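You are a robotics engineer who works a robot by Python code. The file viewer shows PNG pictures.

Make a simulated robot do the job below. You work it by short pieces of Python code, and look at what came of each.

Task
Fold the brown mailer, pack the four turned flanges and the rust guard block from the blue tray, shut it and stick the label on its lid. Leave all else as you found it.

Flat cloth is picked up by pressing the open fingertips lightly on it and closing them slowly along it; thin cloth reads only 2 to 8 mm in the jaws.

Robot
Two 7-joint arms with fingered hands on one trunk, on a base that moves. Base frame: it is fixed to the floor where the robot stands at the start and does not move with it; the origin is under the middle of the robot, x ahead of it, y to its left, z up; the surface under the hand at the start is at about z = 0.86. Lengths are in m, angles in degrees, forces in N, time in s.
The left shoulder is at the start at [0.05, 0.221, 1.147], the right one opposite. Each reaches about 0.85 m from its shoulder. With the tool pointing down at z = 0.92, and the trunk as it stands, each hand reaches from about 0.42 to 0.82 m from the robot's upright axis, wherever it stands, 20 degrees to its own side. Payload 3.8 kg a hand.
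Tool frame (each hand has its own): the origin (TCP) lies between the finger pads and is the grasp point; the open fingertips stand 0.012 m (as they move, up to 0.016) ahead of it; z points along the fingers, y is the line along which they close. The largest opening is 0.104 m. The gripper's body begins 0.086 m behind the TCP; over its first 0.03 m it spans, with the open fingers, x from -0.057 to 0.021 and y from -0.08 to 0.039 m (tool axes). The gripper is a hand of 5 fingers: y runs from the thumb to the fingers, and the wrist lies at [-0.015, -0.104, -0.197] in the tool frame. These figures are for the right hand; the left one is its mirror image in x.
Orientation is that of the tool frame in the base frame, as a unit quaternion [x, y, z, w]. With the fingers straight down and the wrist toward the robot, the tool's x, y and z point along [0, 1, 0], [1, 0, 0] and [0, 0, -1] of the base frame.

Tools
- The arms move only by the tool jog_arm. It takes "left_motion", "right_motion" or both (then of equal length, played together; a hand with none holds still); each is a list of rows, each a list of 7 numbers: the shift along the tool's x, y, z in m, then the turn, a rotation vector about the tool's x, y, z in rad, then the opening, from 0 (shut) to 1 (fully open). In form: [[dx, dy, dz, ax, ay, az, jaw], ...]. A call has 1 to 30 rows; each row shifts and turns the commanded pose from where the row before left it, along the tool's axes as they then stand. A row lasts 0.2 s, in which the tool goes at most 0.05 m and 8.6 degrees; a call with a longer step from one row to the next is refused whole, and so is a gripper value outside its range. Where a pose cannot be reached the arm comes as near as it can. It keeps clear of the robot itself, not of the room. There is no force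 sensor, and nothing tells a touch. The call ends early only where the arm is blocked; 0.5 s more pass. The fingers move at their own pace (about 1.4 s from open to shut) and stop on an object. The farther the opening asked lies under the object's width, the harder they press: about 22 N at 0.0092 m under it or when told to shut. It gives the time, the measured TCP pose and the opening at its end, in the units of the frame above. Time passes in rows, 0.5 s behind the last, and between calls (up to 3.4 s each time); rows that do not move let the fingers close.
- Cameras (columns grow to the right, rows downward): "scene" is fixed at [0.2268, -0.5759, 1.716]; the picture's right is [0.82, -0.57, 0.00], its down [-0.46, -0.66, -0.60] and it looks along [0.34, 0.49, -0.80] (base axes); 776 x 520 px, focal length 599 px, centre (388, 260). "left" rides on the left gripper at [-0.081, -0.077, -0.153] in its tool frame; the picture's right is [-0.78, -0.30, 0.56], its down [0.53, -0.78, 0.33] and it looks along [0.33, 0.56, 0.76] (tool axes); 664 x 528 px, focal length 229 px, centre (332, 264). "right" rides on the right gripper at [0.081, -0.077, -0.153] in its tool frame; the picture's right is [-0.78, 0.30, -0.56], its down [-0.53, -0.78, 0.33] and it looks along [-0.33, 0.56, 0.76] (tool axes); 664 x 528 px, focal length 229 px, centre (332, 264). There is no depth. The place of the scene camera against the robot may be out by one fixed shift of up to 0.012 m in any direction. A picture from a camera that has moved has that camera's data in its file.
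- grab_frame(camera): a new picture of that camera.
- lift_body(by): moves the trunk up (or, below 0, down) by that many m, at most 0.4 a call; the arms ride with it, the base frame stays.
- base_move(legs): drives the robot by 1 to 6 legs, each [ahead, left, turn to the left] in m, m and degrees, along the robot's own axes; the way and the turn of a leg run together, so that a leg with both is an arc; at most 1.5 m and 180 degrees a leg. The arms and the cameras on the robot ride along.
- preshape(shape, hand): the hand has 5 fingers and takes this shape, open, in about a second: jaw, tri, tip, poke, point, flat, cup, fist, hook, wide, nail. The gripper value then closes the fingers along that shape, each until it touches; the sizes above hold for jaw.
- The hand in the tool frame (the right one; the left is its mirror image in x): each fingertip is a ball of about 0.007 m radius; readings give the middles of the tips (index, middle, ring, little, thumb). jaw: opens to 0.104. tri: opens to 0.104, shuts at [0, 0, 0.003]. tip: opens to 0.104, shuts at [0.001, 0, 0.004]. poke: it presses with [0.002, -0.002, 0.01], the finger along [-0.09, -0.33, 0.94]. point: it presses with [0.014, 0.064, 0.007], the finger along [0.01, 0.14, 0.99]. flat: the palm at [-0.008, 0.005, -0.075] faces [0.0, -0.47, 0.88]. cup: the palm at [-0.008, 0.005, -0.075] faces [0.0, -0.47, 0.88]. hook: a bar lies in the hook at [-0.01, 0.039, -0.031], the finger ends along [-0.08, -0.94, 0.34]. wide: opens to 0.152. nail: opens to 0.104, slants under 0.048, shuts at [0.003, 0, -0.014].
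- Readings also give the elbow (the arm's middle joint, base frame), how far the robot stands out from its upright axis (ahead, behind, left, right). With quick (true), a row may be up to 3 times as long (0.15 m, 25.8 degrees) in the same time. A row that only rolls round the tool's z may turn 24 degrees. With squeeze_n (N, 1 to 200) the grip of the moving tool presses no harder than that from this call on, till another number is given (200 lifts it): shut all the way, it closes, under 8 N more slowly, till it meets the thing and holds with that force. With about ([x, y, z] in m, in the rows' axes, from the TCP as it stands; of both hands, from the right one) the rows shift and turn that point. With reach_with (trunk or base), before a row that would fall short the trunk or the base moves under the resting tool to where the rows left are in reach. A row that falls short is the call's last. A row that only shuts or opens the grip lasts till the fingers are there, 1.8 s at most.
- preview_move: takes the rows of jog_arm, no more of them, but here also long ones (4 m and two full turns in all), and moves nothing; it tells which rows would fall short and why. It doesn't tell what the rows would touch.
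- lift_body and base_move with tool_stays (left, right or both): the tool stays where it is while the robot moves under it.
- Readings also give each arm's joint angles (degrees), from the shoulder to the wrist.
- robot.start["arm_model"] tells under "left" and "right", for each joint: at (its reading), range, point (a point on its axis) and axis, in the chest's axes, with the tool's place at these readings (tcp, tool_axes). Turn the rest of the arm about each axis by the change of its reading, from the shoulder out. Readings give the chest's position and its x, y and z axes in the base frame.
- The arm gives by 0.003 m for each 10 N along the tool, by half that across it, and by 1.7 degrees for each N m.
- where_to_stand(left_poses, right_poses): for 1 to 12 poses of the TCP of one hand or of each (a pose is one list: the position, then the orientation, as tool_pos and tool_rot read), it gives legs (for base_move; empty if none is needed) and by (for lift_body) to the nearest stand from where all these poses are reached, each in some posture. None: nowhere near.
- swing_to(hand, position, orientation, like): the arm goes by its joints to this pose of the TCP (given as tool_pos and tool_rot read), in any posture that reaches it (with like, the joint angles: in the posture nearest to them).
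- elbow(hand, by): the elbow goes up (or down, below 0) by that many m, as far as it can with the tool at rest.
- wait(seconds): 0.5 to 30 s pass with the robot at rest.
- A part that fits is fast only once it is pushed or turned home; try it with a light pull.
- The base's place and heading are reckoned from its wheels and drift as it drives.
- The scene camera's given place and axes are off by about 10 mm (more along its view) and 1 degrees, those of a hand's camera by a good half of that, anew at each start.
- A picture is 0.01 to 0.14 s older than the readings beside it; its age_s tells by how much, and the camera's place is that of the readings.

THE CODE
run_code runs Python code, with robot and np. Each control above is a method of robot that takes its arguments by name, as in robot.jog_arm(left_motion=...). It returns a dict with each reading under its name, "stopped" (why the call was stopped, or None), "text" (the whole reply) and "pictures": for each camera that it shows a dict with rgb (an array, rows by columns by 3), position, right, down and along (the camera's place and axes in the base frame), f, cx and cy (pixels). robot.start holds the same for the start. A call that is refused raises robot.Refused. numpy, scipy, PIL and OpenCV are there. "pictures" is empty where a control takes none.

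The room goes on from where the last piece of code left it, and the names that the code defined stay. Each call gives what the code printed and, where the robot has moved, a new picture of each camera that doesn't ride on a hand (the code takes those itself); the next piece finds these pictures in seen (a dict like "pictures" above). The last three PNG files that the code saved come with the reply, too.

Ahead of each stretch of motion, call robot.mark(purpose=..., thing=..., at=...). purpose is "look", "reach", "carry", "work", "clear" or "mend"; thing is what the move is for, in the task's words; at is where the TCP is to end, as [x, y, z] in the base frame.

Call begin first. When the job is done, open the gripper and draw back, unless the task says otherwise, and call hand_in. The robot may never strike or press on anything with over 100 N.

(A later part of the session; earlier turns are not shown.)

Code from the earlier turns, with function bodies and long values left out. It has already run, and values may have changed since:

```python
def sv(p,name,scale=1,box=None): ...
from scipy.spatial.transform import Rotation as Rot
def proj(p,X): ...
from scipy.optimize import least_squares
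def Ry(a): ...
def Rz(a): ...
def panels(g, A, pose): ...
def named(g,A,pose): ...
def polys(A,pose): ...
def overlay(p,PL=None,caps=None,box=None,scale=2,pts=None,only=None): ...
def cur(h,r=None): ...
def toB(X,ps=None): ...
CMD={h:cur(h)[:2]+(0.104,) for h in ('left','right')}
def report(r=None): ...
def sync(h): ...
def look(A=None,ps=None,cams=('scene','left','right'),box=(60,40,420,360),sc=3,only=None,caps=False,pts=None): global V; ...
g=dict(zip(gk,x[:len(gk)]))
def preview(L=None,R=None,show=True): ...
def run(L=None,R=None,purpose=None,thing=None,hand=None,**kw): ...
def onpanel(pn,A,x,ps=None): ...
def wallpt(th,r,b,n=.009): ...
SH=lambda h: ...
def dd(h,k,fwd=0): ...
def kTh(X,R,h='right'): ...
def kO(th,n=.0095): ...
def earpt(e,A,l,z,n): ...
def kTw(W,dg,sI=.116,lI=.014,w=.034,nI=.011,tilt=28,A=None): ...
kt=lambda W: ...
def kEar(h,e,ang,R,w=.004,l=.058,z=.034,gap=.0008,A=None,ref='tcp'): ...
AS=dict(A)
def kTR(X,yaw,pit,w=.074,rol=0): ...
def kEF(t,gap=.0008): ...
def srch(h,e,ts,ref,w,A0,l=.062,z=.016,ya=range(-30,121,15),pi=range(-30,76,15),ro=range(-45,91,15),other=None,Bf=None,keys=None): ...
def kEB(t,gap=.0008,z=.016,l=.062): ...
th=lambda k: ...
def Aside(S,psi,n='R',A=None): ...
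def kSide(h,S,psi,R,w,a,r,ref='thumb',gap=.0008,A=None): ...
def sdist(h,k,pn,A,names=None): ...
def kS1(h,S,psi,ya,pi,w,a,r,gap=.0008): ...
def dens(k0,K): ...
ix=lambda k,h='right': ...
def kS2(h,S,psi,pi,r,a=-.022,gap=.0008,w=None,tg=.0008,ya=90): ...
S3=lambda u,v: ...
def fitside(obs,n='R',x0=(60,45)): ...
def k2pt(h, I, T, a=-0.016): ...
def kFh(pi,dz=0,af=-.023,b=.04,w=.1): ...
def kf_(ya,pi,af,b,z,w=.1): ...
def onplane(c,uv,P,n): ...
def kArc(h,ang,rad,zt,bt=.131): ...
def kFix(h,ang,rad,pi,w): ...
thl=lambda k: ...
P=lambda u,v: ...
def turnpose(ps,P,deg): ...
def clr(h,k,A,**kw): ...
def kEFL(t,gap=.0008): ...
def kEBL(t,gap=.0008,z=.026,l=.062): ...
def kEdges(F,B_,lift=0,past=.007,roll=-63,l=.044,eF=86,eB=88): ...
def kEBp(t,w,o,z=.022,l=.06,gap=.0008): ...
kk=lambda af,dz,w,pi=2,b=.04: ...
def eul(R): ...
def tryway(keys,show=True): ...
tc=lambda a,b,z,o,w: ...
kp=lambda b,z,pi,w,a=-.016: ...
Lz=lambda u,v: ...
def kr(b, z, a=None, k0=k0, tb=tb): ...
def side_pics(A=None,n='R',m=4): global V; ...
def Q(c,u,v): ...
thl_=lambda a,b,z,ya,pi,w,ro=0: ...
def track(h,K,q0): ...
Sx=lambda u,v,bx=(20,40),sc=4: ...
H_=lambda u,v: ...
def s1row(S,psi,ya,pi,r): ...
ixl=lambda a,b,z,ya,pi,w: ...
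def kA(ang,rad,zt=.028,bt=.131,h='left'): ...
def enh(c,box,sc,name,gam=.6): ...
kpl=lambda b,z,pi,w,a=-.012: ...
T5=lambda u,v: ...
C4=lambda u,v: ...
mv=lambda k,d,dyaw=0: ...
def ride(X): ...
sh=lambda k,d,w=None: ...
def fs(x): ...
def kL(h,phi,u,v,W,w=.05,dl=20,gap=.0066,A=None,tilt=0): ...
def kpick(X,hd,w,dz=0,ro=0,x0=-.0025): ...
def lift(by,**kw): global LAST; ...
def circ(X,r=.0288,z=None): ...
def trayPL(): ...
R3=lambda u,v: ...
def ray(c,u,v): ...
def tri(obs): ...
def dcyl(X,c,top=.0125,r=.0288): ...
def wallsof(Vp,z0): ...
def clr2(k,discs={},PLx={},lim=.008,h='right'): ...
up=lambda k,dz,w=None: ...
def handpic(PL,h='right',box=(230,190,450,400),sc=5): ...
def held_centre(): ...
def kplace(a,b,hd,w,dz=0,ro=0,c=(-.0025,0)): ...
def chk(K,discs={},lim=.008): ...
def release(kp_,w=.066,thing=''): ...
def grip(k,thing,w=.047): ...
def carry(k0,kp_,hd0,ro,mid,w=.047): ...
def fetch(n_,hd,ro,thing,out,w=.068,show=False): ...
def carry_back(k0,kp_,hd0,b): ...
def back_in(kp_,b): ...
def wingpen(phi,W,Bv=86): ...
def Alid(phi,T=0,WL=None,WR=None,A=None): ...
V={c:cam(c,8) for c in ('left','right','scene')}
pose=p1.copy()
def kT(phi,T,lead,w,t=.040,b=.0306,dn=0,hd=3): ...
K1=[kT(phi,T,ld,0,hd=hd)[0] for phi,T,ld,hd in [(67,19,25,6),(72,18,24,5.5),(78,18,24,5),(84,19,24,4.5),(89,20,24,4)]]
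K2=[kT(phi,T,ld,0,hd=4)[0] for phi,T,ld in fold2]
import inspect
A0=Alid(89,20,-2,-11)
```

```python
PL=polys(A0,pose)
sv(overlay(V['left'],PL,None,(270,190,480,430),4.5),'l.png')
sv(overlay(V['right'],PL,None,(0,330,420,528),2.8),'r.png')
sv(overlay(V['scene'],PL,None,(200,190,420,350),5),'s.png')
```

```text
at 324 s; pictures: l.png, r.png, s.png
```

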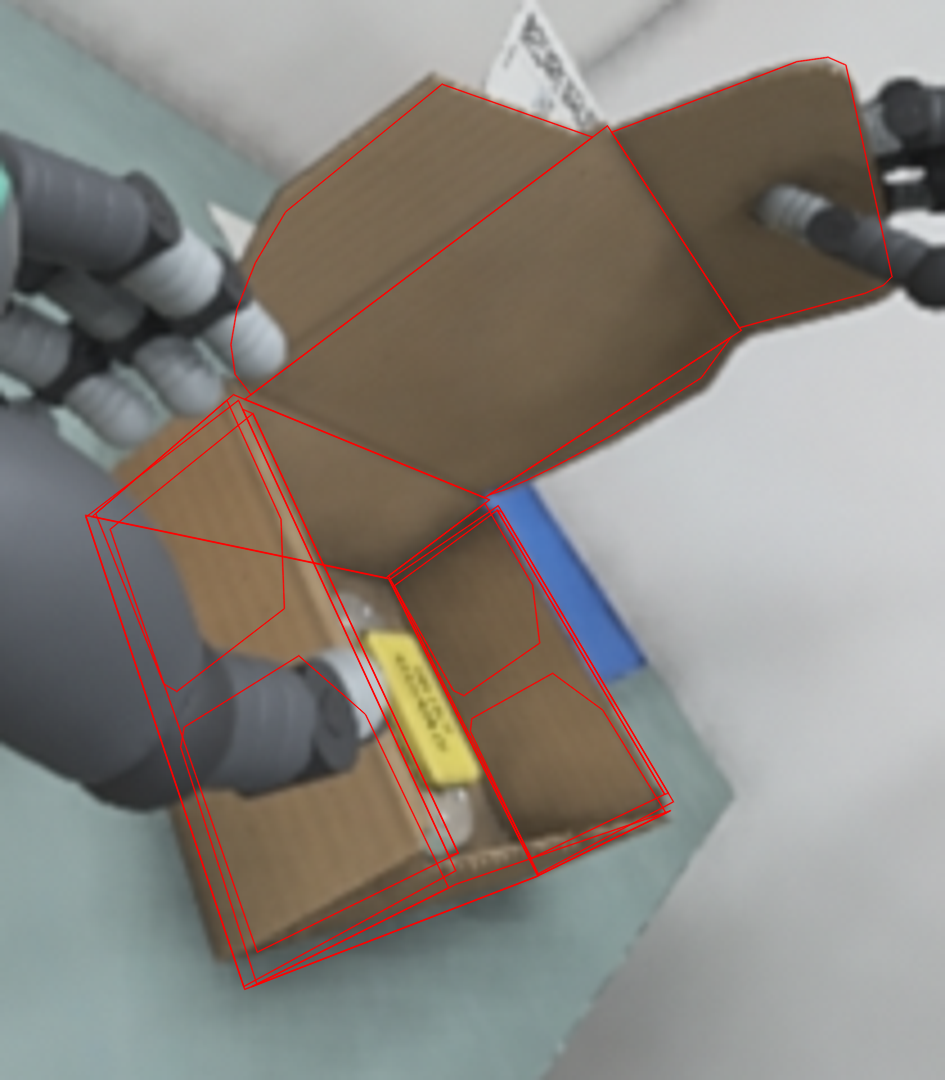

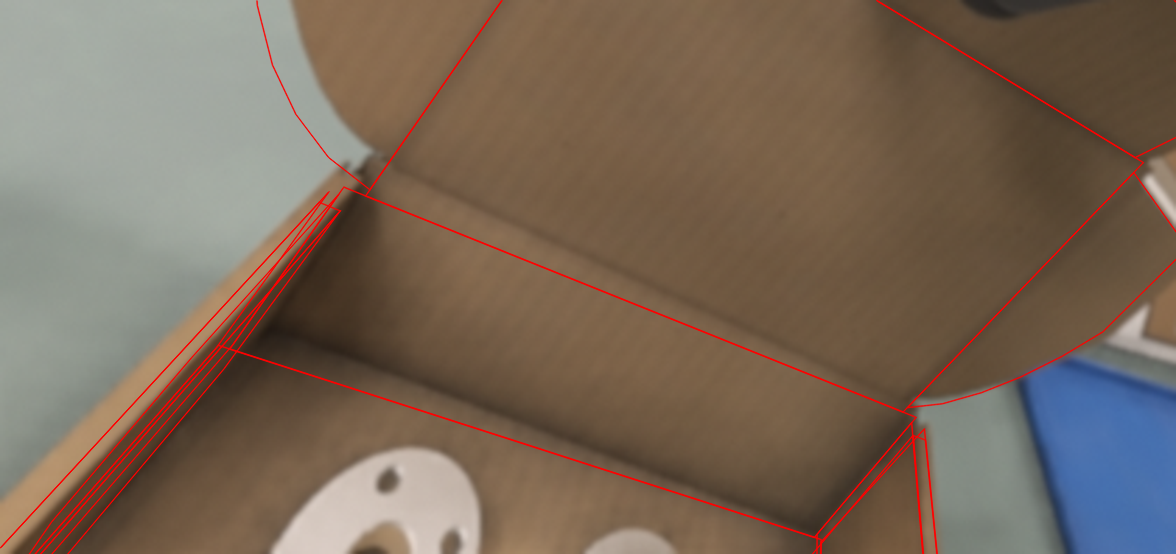

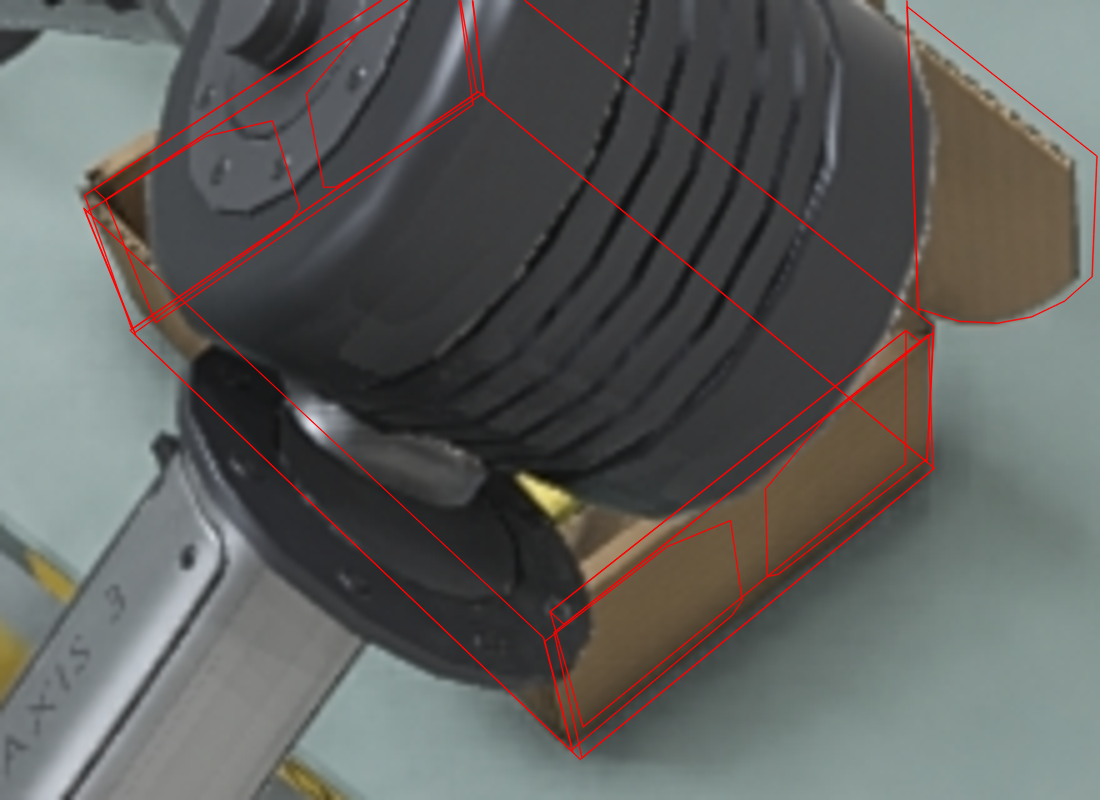

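```python
def fit6(obsl,A,keys,ps=None,dof=(0,1,2,3,4,5),show=True):
    ps=np.array(pose if ps is None else ps,float); dof=list(dof)
    def f(x):
        AA=dict(A); AA.update(zip(keys,x)); d=np.zeros(6); d[dof]=x[len(keys):]
        N=named(g,AA,ps); T=panels(g,AA,ps); o=[]; Rb=Rz(ps[3]); Rd=Rb@Rot.from_rotvec(np.radians(d[3:])).as_matrix()@Rb.T
        for c,k,uv in obsl:
            X=N[k] if isinstance(k,str) else (T[k[0]]@np.array([k[1],k[2],0,1]))[:3]
            X=ps[:3]+Rd@(X-ps[:3])+Rb@d[:3]*.001
            o+=list(proj(V[c] if isinstance(c,str) else c,X)-uv)
        return np.r_[o,[(x[i]-A[k])*.02 for i,k in enumerate(keys)]]
    s=least_squares(f,np.r_[[A[k] for k in keys],np.zeros(len(dof))],loss='soft_l1')
    AA=dict(A); AA.update(zip(keys,s.x)); d=np.zeros(6); d[dof]=s.x[len(keys):]
    if show: print({k:round(float(AA[k]),1) for k in keys},'phi',round(180-AA['B']-AA['LID'],1),'d',d.round(1),'res',s.fun[:2*len(obsl)].round(1))
    pp=ps.copy(); pp[:2]+=(Rz(ps[3])@d[:3]*.001)[:2]; pp[3]+=d[5]
    return AA,pp
l_=lambda u,v:np.array([270+u/4.5,190+v/4.5]); r_=lambda u,v:np.array([u/2.8,330+v/2.8]); s_=lambda u,v:np.array([200+u/5,190+v/5])
ob=[('left','bFL',l_(222,960)),('left','fTopR',l_(668,822)),('left','lHL',l_(232,385)),('left','wAL',l_(435,72)),('left','wBL',l_(278,190)),('left','lFL',l_(607,125)),('left','lFR',l_(740,335)),('left','lHR',l_(487,500)),
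('right','lHL',r_(378,158)),('right','lHR',r_(915,398)),('right',('base',g['D2'],.1157),r_(270,330)),('right',('base',g['D2'],-.1157),r_(826,525)),('right','wAL',H_(207,401)),('right','wBL',H_(160,487)),('right','lFL',H_(354,432)),('right','lFR',H_(655,617)),
('scene','fTopL',s_(80,190)),('scene','wAR',s_(1075,160)),('scene','wBR',s_(1078,275)),('scene','bFR',s_(572,742)),('scene','bBR',s_(925,445))]
A1,p1=fit6(ob,A0,['LID','B','WL','WR'])
A2,p2=fit6(ob,A0,['LID','B','WL','WR'],dof=(0,1,5))
```

```text
{'LID': 6.9, 'B': 84.4, 'WL': -1.7, 'WR': -6.6} phi 88.7 d [ 4.6  0.9  0.9 -0.6 -1.6 -1.6] res [ 0.7  0.8  0.2 -1.9  1.9 -1.7 -0.4 -1.4 -0.1 -0.  -0.7 -2.7  2.5 -1.4  0.4 -2.3  4.1  4.6 -1.9  0.4 -0.3 -1.1 -3.8  0.3 -0.5  0.4 -0.4 -1.2 -0.8 -1.   1.4
  0.8  2.8  1.4  0.6  0.2  0.4  1.   0.2  1.1  2.1  2.7]
{'LID': 5.9, 'B': 86.7, 'WL': -2.6, 'WR': -8.7} phi 87.3 d [ 5.4  2.3  0.   0.   0.  -1.4] res [ 1.6 -0.1 -0.6 -3.5  0.9 -0.9 -1.2 -1.  -0.9  0.2 -1.6 -1.7  0.6 -0.5 -1.2 -1.5  1.7  6.1 -4.6  2.2 -2.7 -0.8 -6.9  0.8  0.   1.7 -0.7 -0.5 -1.2  1.1 -1.1
  3.2  3.4 -0.4  2.2  1.2  1.5  1.6  0.3  0.2  2.   3.2]
at 324 s; pictures: none, as the robot has not moved
```

```python
robot.mark(purpose='work',thing='tuck flap of the brown mailer',at=[float(v) for v in CMD['right'][0]])
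r=robot.elbow(hand='right',by=-0.3); LAST=r
print(r['text'][:1500]); report(r)
look(A2,p2,box=(200,20,620,400),sc=2)
```

```text
t: 325.9
left_tool_pos: [0.3889, 0.2417, 0.9935]
left_tool_rot: [0.494, 0.514, -0.443, 0.544]
left_grip_width: 0.0568
left_shape: jaw
left_fingertips: [[-0.0065, 0.0353, 0.004], [0.011, 0.0372, 0.004], [0.0276, 0.0359, -0.0001], [0.0426, 0.0392, -0.0116], [0.0006, -0.0378, 0.0031]]
left_joint angles: [36.1, 79.5, -55.6, 94.9, 10.6, 53.2, 142.7]
left_elbow: [-0.0314, 0.3899, 1.1155]
right_tool_pos: [0.5118, 0.0459, 1.1267]
right_tool_rot: [0.566, 0.729, 0.303, 0.237]
right_grip_width: 0.0
right_shape: jaw
right_fingertips: [[0.0027, 0.0058, 0.0039], [-0.01, 0.0052, 0.0022], [-0.0268, 0.0033, -0.0003], [-0.0426, 0.005, -0.0118], [0.0004, -0.0071, 0.0018]]
right_joint angles: [70.8, 18.2, -65.8, 121.8, -10.0, -99.8, 65.5]
right_elbow: [0.3899, -0.3136, 1.0594]
trunk travel left (down, up): [-0.249, 0.207]
robot x, y, heading: [0.0167, -0.1228, 16.3]
stands out: [0.541, 0.385, 0.565, 0.356]
chest position: [0.0207, -0.1204, 1.1767]
chest axes: [[0.9537, 0.2784, -0.1138], [-0.2802, 0.9599, -0.0003], [0.1092, 0.0322, 0.9935]]
left tcp [-21.9 245.8 131. ] err [0.3 0.4 0. ] rot [0.  0.1 0.1] w 0.0568 q [ 36  80 -56  95  11  53 143]
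right tcp [ 64.5  31.4 264.2] err [-1.6  0.9 -3.6] rot [-0.1 -0.3  0.1] w 0.0 q [  71   18  -66  122  -10 -100   66]
t 325.9 stopped None chest z 1.1767
at 326 s; pictures: scene, scene.png, left.png, right.png
```

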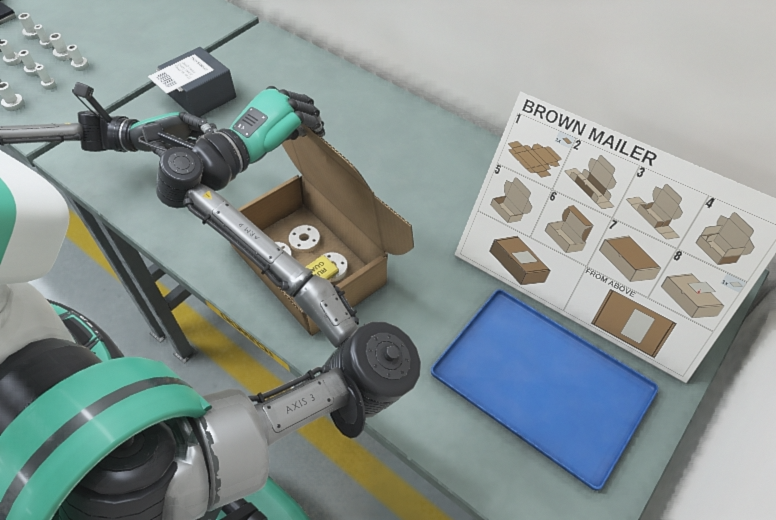

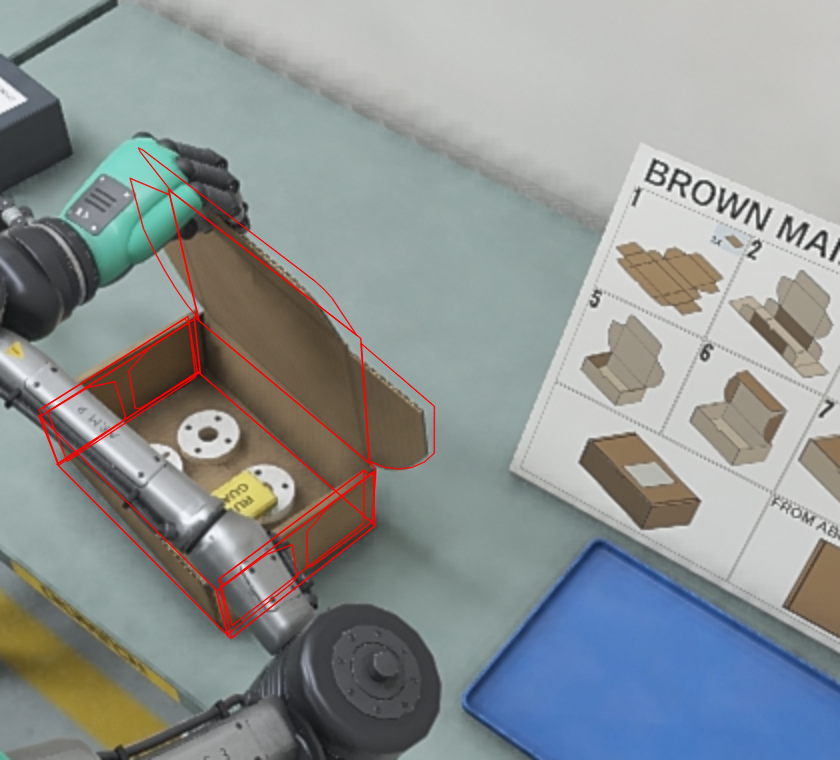

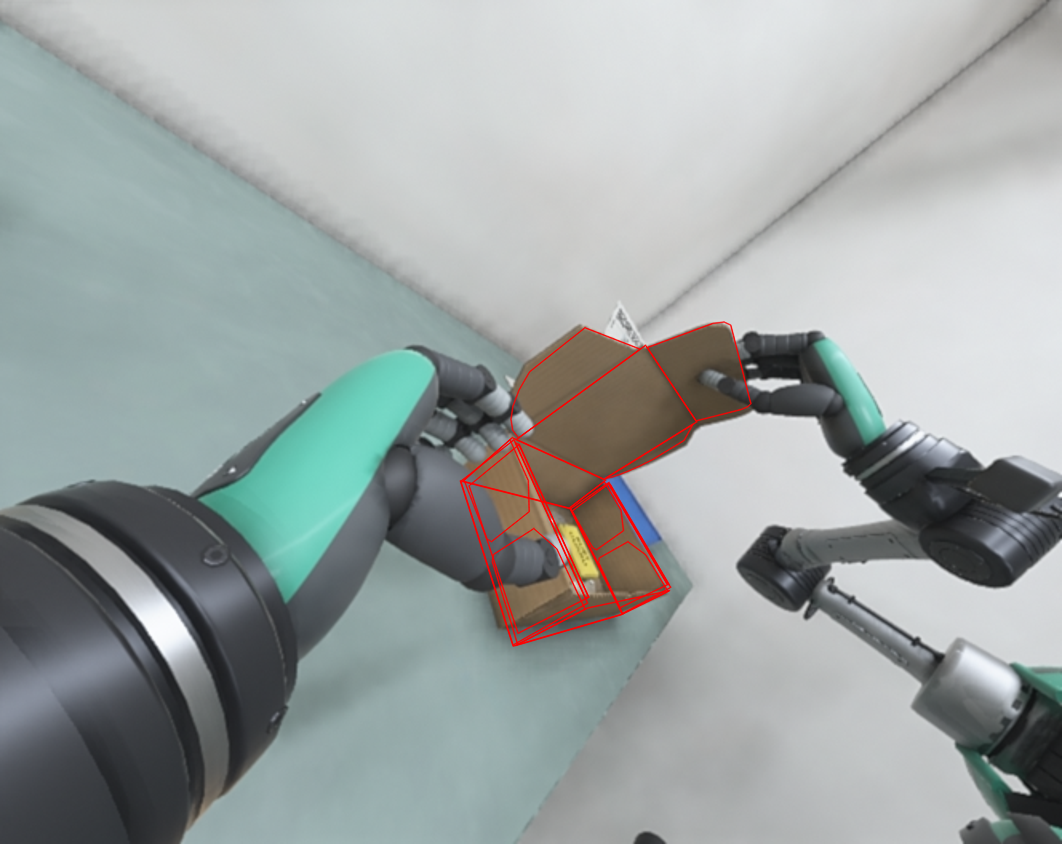

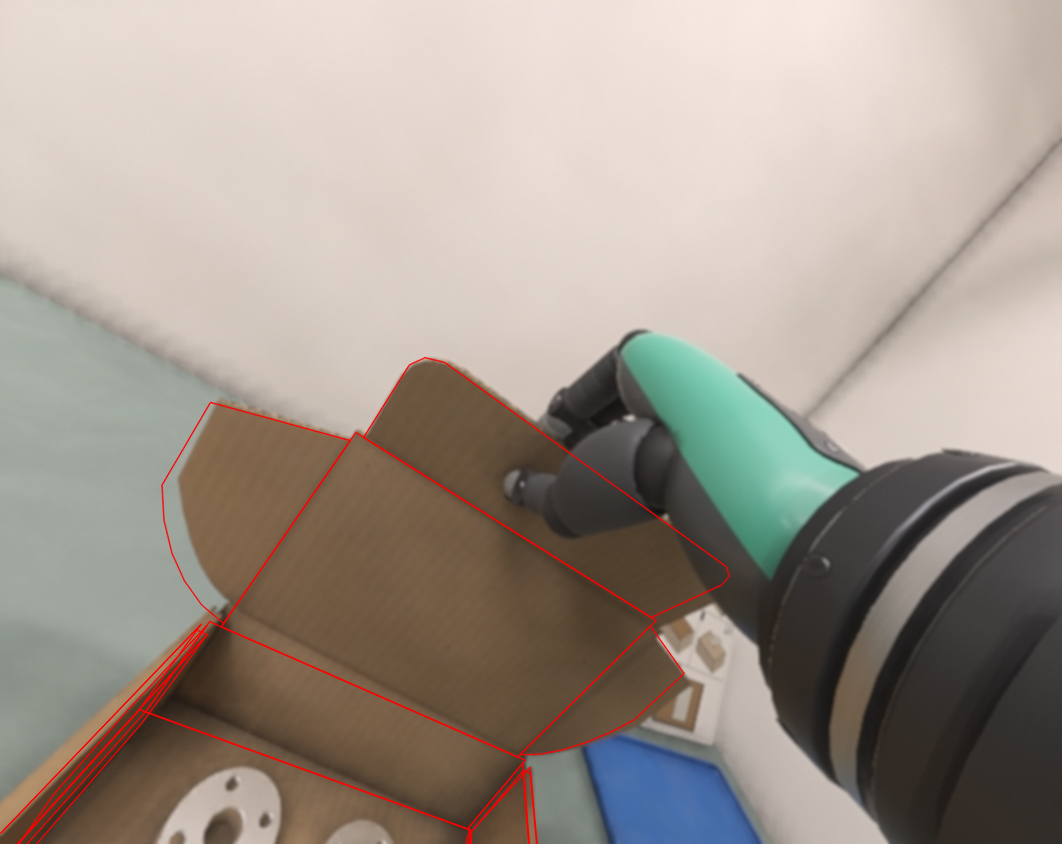

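```python
enh('left',(270,190,480,430),4,'l.png',gam=.8)
enh('right',(60,200,470,528),3,'r.png',gam=.8)
enh('scene',(200,120,430,350),5,'s.png',gam=.8)
```

```text
at 326 s; pictures: l.png, r.png, s.png
```

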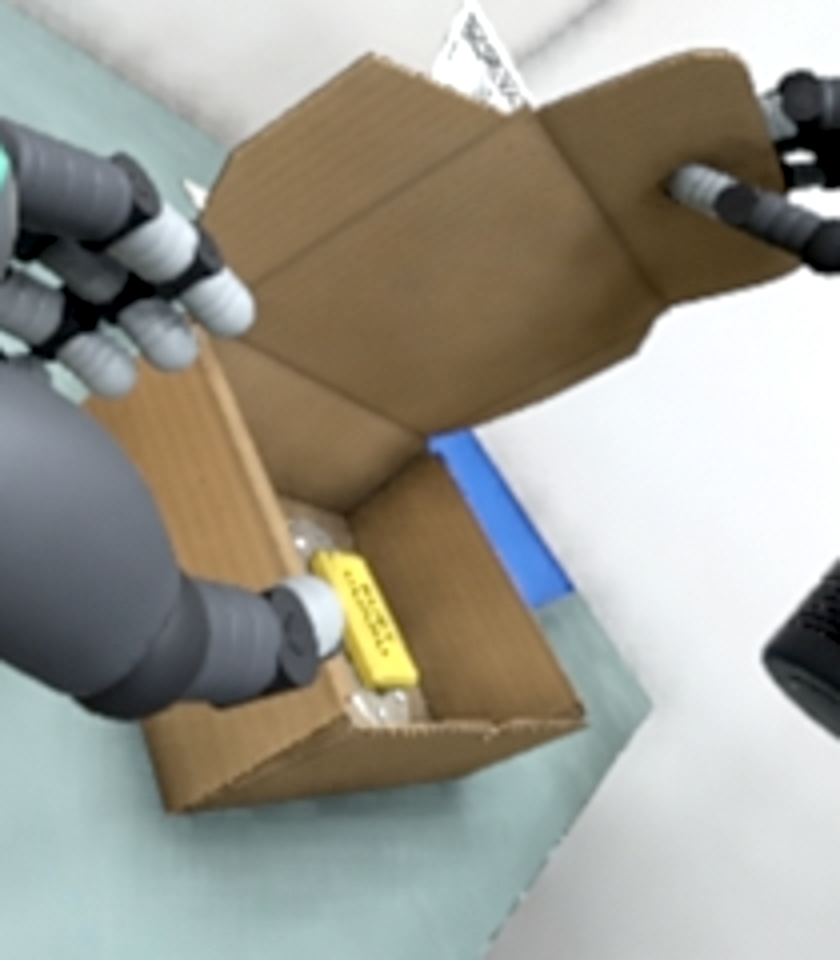

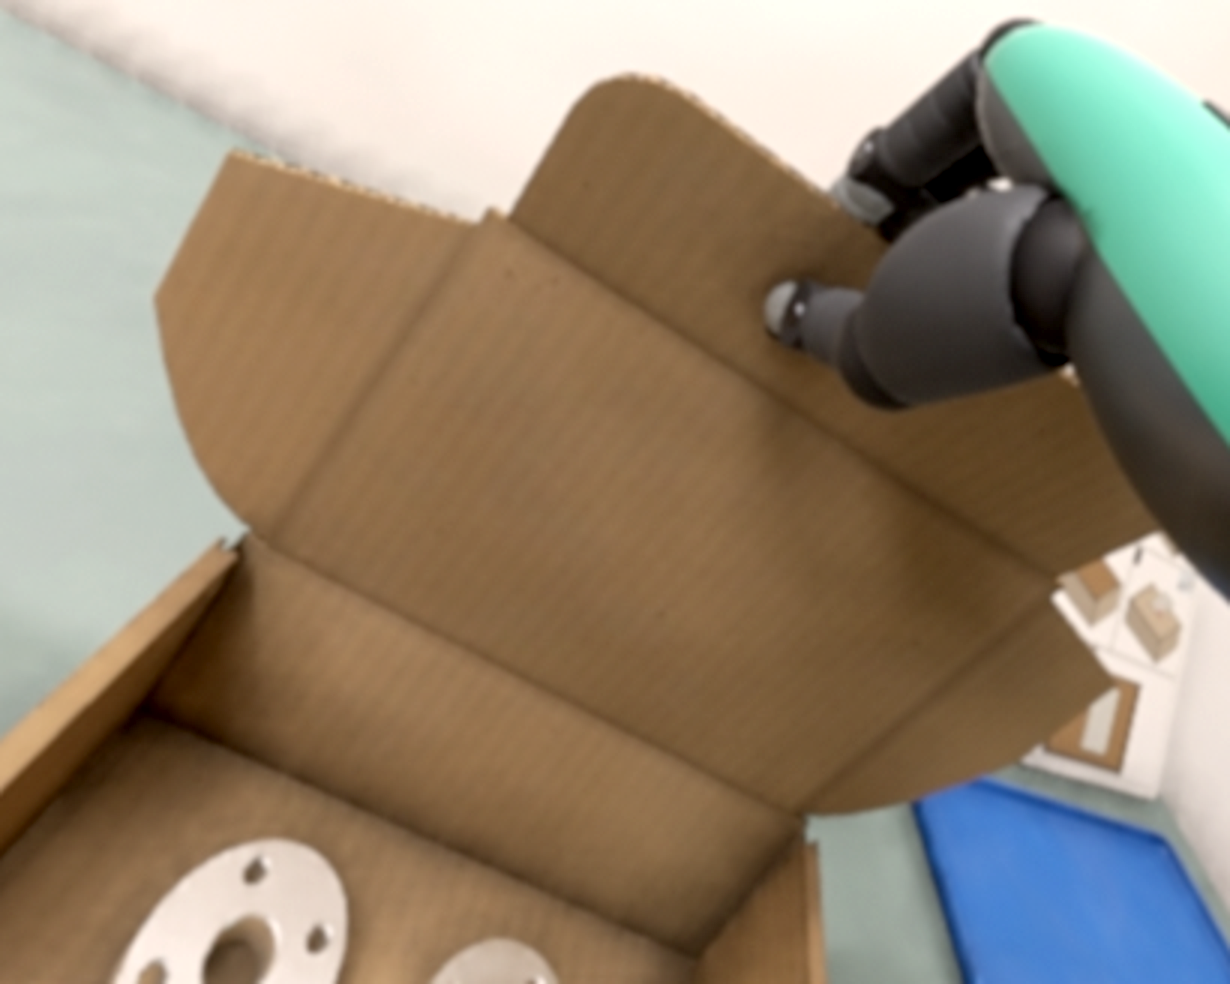

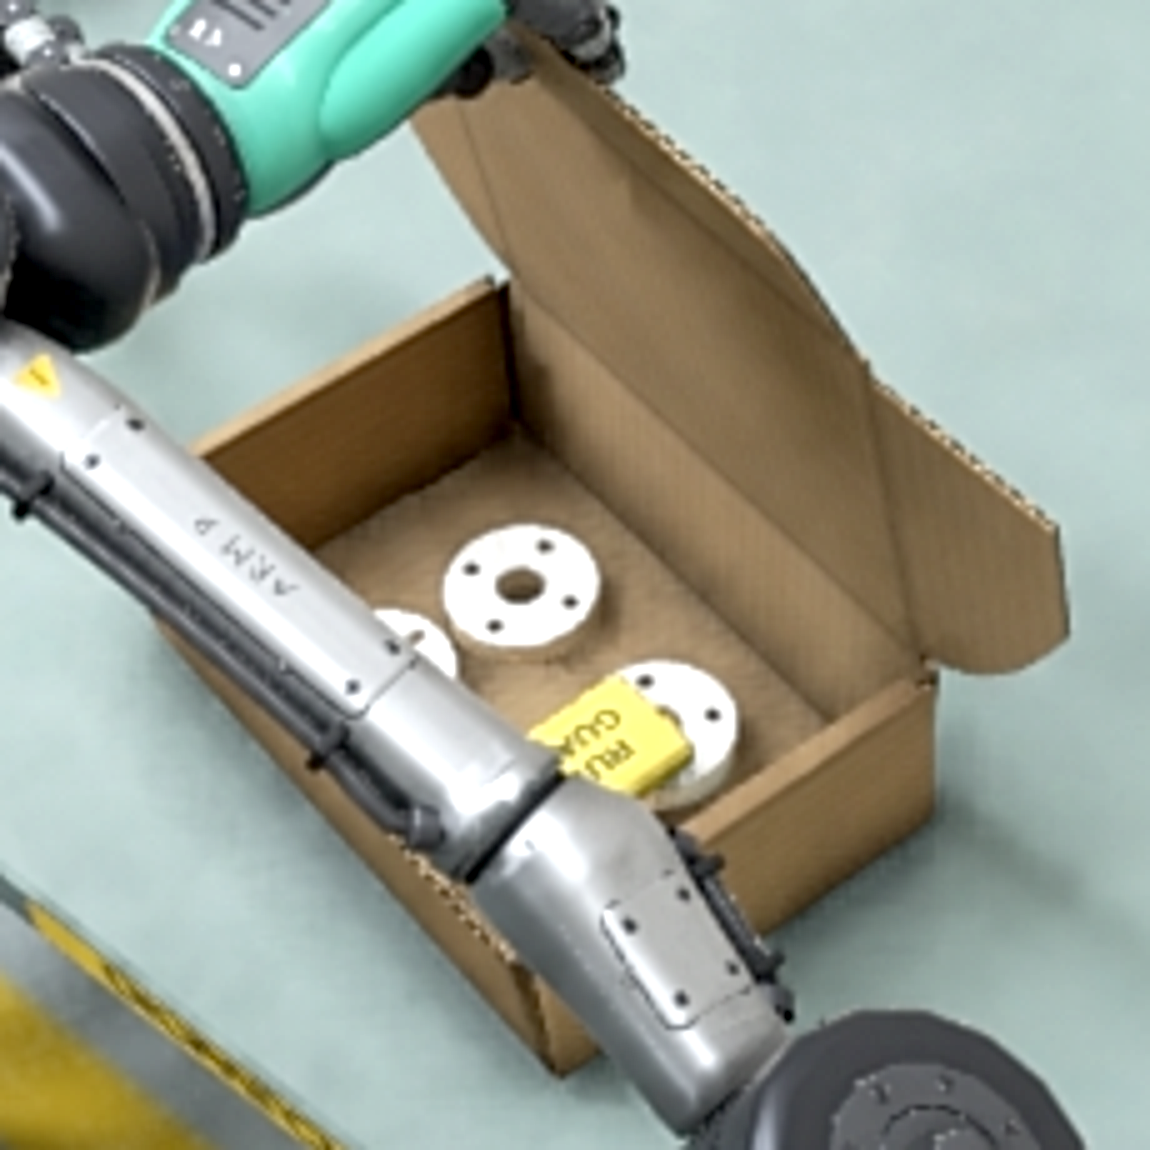

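```python
ob=[('left','bFL',Q('left',170,812)),('left','fTopR',Q('left',585,722)),('left','fTopL',Q('left',348,722)),('left','wAL',Q('left',372,54)),('left','wBL',Q('left',232,152)),('left','lFL',Q('left',535,108)),('left','lFR',Q('left',667,305)),('left','lHR',Q('left',428,438)),('left','bFR',Q('left',462,778)),
('right','lHL',Q('right',268,545)),('right','lHR',Q('right',797,812)),('right',('base',g['D2'],.1157),Q('right',150,712)),('right',('base',g['D2'],-.1157),Q('right',700,955)),('right','wAL',Q('right',232,152)),('right','wBL',Q('right',155,297)),('right','lFL',Q('right',490,210)),('right','lFR',Q('right',1062,583)),('right','wAR',Q('right',1113,682)),
('scene','wAR',Q('scene',1057,525)),('scene','wBR',Q('scene',1069,632)),('scene','bFR',Q('scene',560,1078)),('scene','bBR',Q('scene',935,808)),('scene','lHR',Q('scene',915,655)),('scene','lHL',Q('scene',515,280)),('scene',('base',g['D2'],.1157),Q('scene',518,428))]
A1,p1=fit6(ob,A0,['LID','B','WL','WR'])
A2,p2=fit6(ob,A0,['LID','B','WL','WR'],dof=(0,1,5))
```

```text
{'LID': 10.1, 'B': 85.3, 'WL': -0.7, 'WR': -10.9} phi 84.6 d [12.5  5.  -0.9 -0.4 -1.3 -4.7] res [ 0.1  0.9  0.6 -0.1  0.4  0.8 -0.2 -1.2  0.2 -0.3 -1.7 -2.3  1.8  0.6  1.  -0.5  0.9  0.  -0.1 -0.  -0.6  1.3 -1.5 -3.8 -2.2 -2.1 -0.6  0.1  0.1  0.3 -0.5
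 -0.3  0.3  0.3  1.7 -0.5  1.1  0.5  1.1  1.3 -0.1  0.4  0.4  0.4  2.6  0.4  2.8  1.   3.9 -0.9]
{'LID': 11.0, 'B': 85.7, 'WL': -0.6, 'WR': -11.0} phi 83.3 d [11.7  5.8  0.   0.   0.  -4.6] res [ 2.   0.8  1.2 -1.1  2.5 -0.9 -0.1 -1.1  0.2 -0.2 -2.  -2.1  0.9  0.8  0.2 -0.4  1.8 -0.1 -0.6  0.  -1.7  1.4 -3.5 -2.8 -3.5 -1.  -0.2  0.3 -0.   0.3 -0.2
  0.3 -0.8  0.9  0.2 -0.2  1.8  1.1  1.5  1.7 -0.7 -0.2 -0.1  0.9  2.8  0.6  2.7  1.   3.2 -0.7]
at 326 s; pictures: none, as the robot has not moved
```

```python
pose_old=pose.copy(); pose=p2.copy(); AS['B']=86
sync('right'); k=cur('right'); print(pose, toB(k[0])*1000, eul(k[1]))
for phi in (83,84.5):
  for T in (15,20,25):
    A=Alid(phi,T); TT=panels(g,A,pose)['T']; X=k[0]+k[1]@np.array([0,-.001,.003]); print(phi,T,(np.linalg.inv(TT)@np.r_[X,1])[:3]*1000)
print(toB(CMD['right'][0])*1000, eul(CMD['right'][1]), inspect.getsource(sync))
look(Alid(84,20,-1,-11),pose,box=(200,20,620,400),sc=2)
```

```text
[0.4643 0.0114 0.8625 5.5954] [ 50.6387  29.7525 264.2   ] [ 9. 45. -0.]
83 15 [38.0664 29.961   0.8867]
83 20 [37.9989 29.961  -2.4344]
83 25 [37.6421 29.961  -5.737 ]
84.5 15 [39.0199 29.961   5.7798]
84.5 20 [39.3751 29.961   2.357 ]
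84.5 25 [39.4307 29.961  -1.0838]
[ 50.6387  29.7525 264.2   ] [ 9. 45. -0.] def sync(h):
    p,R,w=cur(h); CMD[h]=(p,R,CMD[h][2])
at 326 s; pictures: scene.png, left.png, right.png
```

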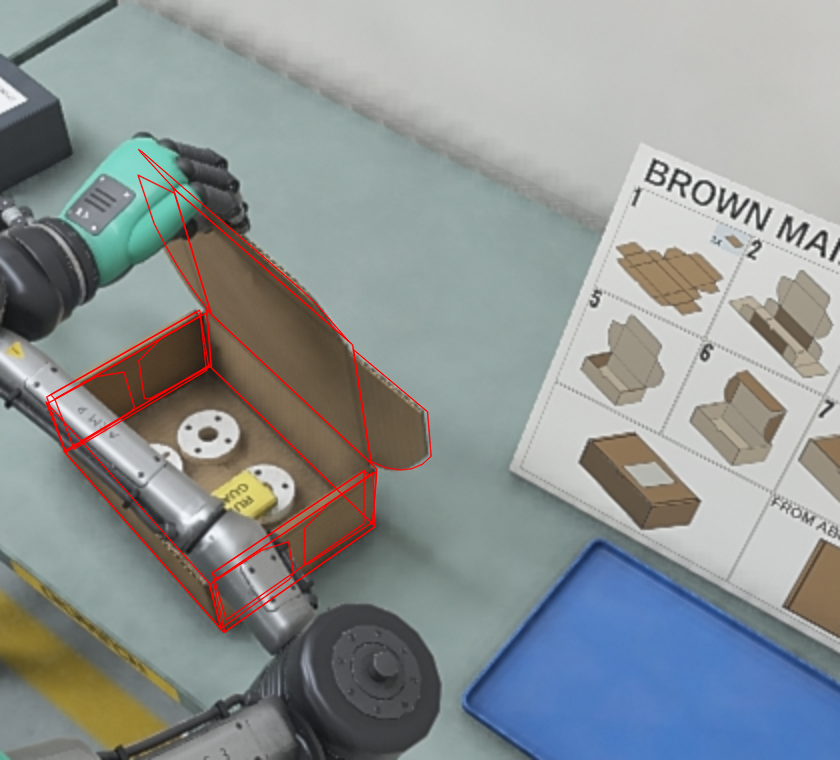

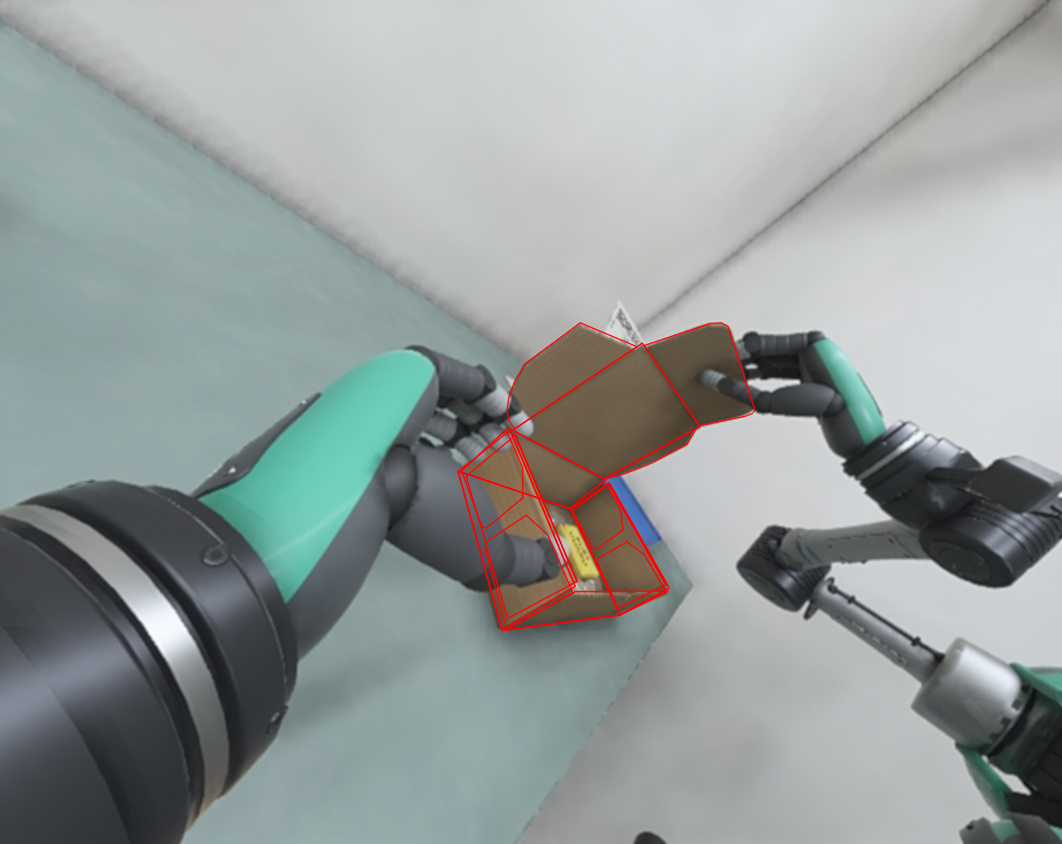

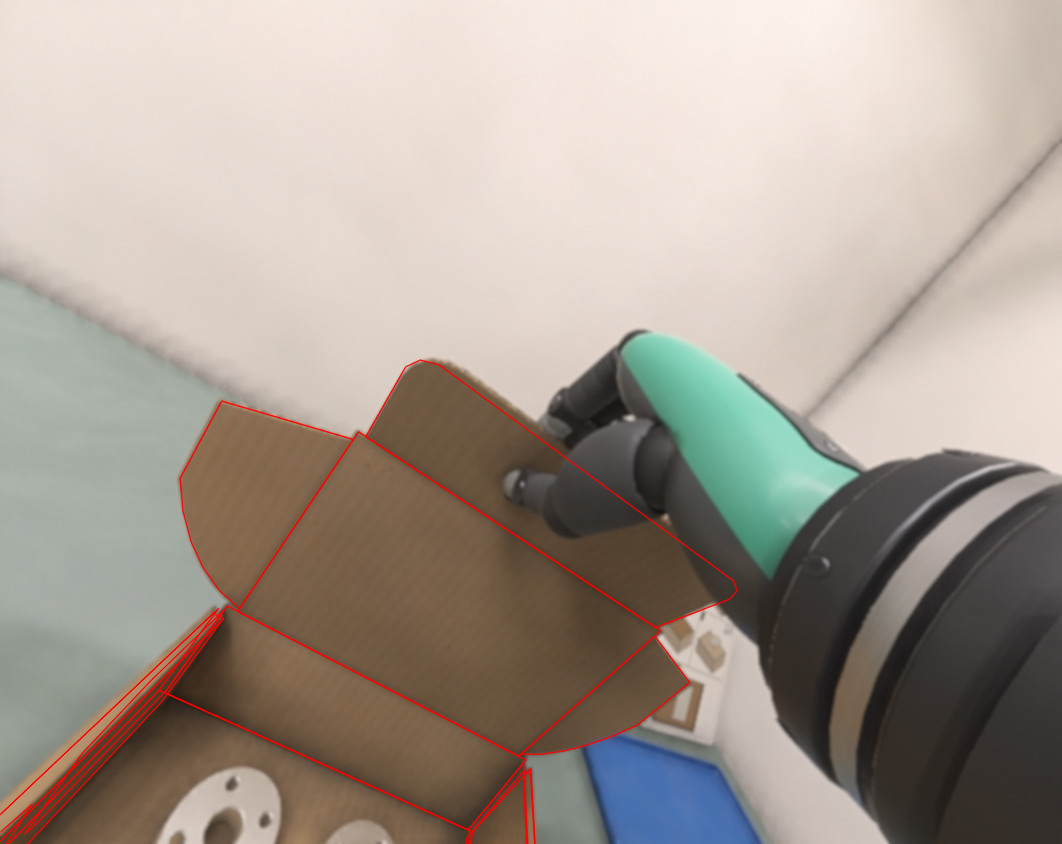

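```python
p=robot.preview_move(right_motion=[[0,0,0,0,0,0,0]]); print(p['text']); print({k:v for k,v in p.items() if k!='text'})
print(cur('right')[0], K1[-1][0])
```

```text
every row is in reach
right fingertips at the last pose, as now bent (base frame): [[0.519, 0.05, 1.131], [0.521, 0.037, 1.131], [0.522, 0.02, 1.131], [0.519, 0.003, 1.141], [0.51, 0.044, 1.123]]
{'stopped': None, 'every row is in reach': '', 'right fingertips at the last pose, as now bent (base frame)': [[0.519, 0.05, 1.131], [0.521, 0.037, 1.131], [0.522, 0.02, 1.131], [0.519, 0.003, 1.141], [0.51, 0.044, 1.123]], 'pictures': {}}
[0.5118 0.0459 1.1267] [0.5135 0.0453 1.1303]
at 326 s; pictures: scene
```

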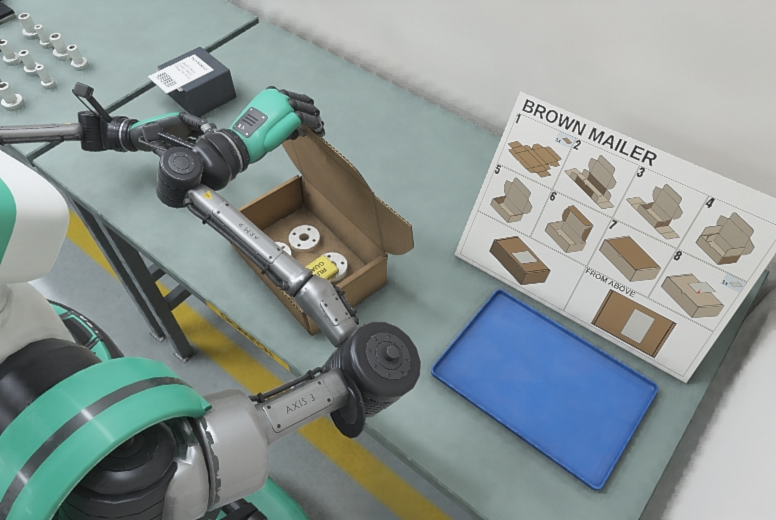

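```python
ft=np.array(LAST['right_fingertips']); pv=np.array(p['right fingertips at the last pose, as now bent (base frame)'])
for nm,k in (('meas',cur('right')),('K1',K1[-1])):
    print(nm,((pv-(k[0]+ft@k[1].T)).mean(0)*1000).round(1))
def cmdoff(h):
    p=robot.preview_move(**{h+'_motion':[[0,0,0,0,0,0,float(np.clip(CMD[h][2]/.104,0,1))]]}); pv=np.array(p[h+' fingertips at the last pose, as now bent (base frame)']); ft=np.array(LAST[h+'_fingertips'])
    return (pv-(CMD[h][0]+ft@CMD[h][1].T)).mean(0)
print(cmdoff('left')*1000)
```

```text
meas [ 1.5 -0.6  2.3]
K1 [-0.2  0.  -1.2]
[-0.0422 -0.3954 -0.142 ]
at 326 s; pictures: scene
```

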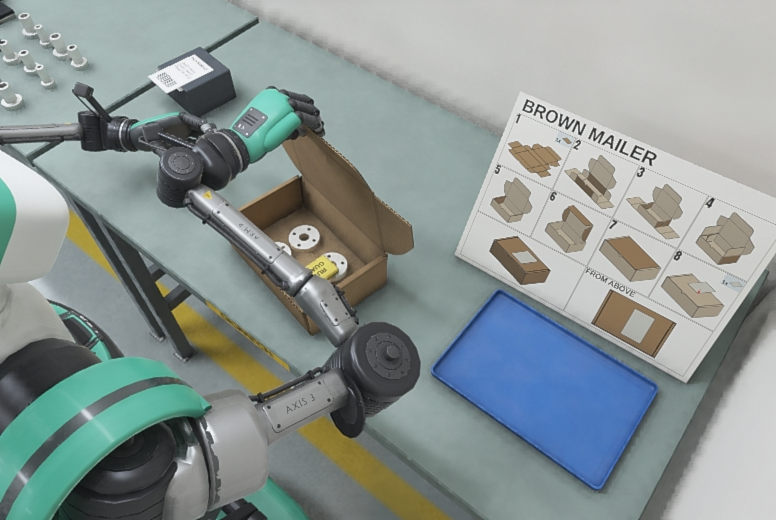

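```python
CMD['right']=(K1[-1][0]+np.array([-.0002,0,-.0012]),K1[-1][1],0)
R0=CMD['right'][1]
def Rb(d): return Rz(pose[3])@Ry(d)@Rz(-pose[3])
print(eul(Rb(-40)@R0), eul(Rb(40)@R0))
def kT2(phi,T,dp,w=0,t=.039,b=.030,dn=0):
    A=Alid(phi,T); X=onpanel('T',A,(t,b,dn)); R=Rb(-dp)@R0; return (X-R@np.array([0,-.001,.003]),R,w)
K2=[kT2(phi,T,dp) for phi,T,dp in [(86,26,3),(88,34,7),(89.5,43,12),(90,52,17),(90,62,22),(90,72,27),(90,81,32),(90,89,36),(90,95,39),(90,97,40)]]
print([ (np.round(toB(k[0])*1000), np.round(eul(k[1]))) for k in K2])
preview(R=dens(CMD['right'],K2)); print(track('right',K2,LAST['right_joint angles']).round(0))
print([ (j['range']) for j in robot.start['arm_model']['right']['joints']] if 'joints' in robot.start['arm_model']['right'] else robot.start['arm_model']['right'].keys())
```

```text
[ 52.  82. -46.] [6. 5. 6.]
[(array([ 54.,  30., 264.]), array([ 9., 48., -1.])), (array([ 56.,  30., 262.]), array([10., 52., -2.])), (array([ 56.,  30., 258.]), array([11., 57., -3.])), (array([ 53.,  30., 254.]), array([13., 62., -5.])), (array([ 49.,  30., 248.]), array([15., 67., -8.])), (array([ 46.,  30., 241.]), array([ 19.,  71., -12.])), (array([ 45.,  30., 235.]), array([ 26.,  76., -19.])), (array([ 44.,  30., 230.]), array([ 35.,  79., -29.])), (array([ 44.,  30., 225.]), array([ 47.,  82., -41.])), (array([ 44.,  30., 224.]), array([ 52.,  82., -46.]))]
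preview(10 rows): every row is in reach
[[ 66.  17. -64. 122. -17. -97.  63.   0.   0.]
 [ 60.  16. -63. 122. -25. -93.  60.   0.   0.]
 [ 54.  15. -62. 122. -35. -88.  58.   0.   0.]
 [ 48.  15. -61. 122. -44. -82.  57.   0.   0.]
 [ 43.  15. -61. 121. -53. -76.  59.   0.   0.]
 [ 39.  15. -61. 120. -62. -72.  62.   0.   0.]
 [ 36.  16. -62. 118. -70. -68.  67.   0.   0.]
 [ 35.  16. -62. 115. -77. -66.  72.   0.   0.]
 [ 34.  17. -62. 114. -82. -65.  75.   0.   0.]
 [ 33.  16. -62. 113. -84. -64.  77.   0.   0.]]
dict_keys(['at', 'range', 'point', 'axis', 'slides', 'tcp', 'tool_axes', 'P', 'Ax', 'R0', 'rng'])
at 326 s; pictures: scene
```

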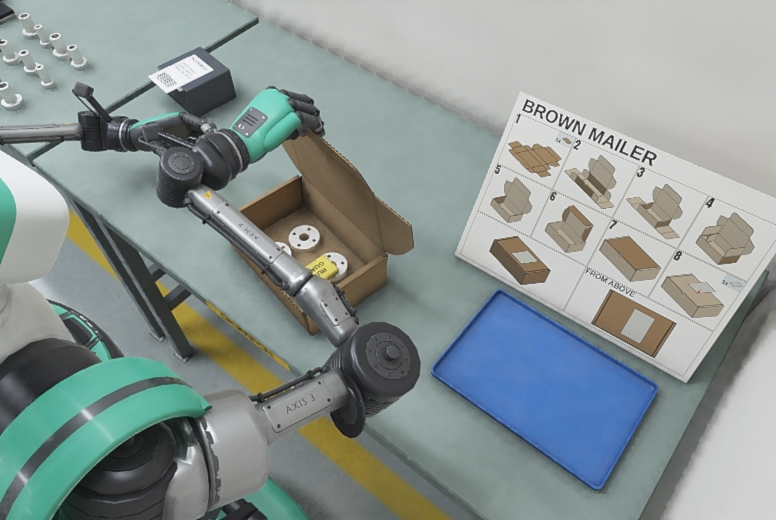

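```python
r=run(R=dens(CMD['right'],K2[:5]),purpose='work',thing='tuck flap of the brown mailer',hand='right')
look(Alid(90,62,-1,-11),pose,box=(200,20,620,400),sc=2)
```

```text
left tcp [-54.1 235.  132. ] err [-1.3 -1.2  1. ] rot [-0.1 -0.1  0.2] w 0.0568 q [ 36  79 -56  95  11  53 143]
right tcp [ 47.2  29.6 253.7] err [-1.9 -0.2  5.7] rot [ 0.1 -0.8  0. ] w 0.0 q [ 69  23 -81 121 -39 -93  75]
t 327.4 stopped None chest z 1.1767
at 327 s; pictures: scene, scene.png, left.png, right.png
```

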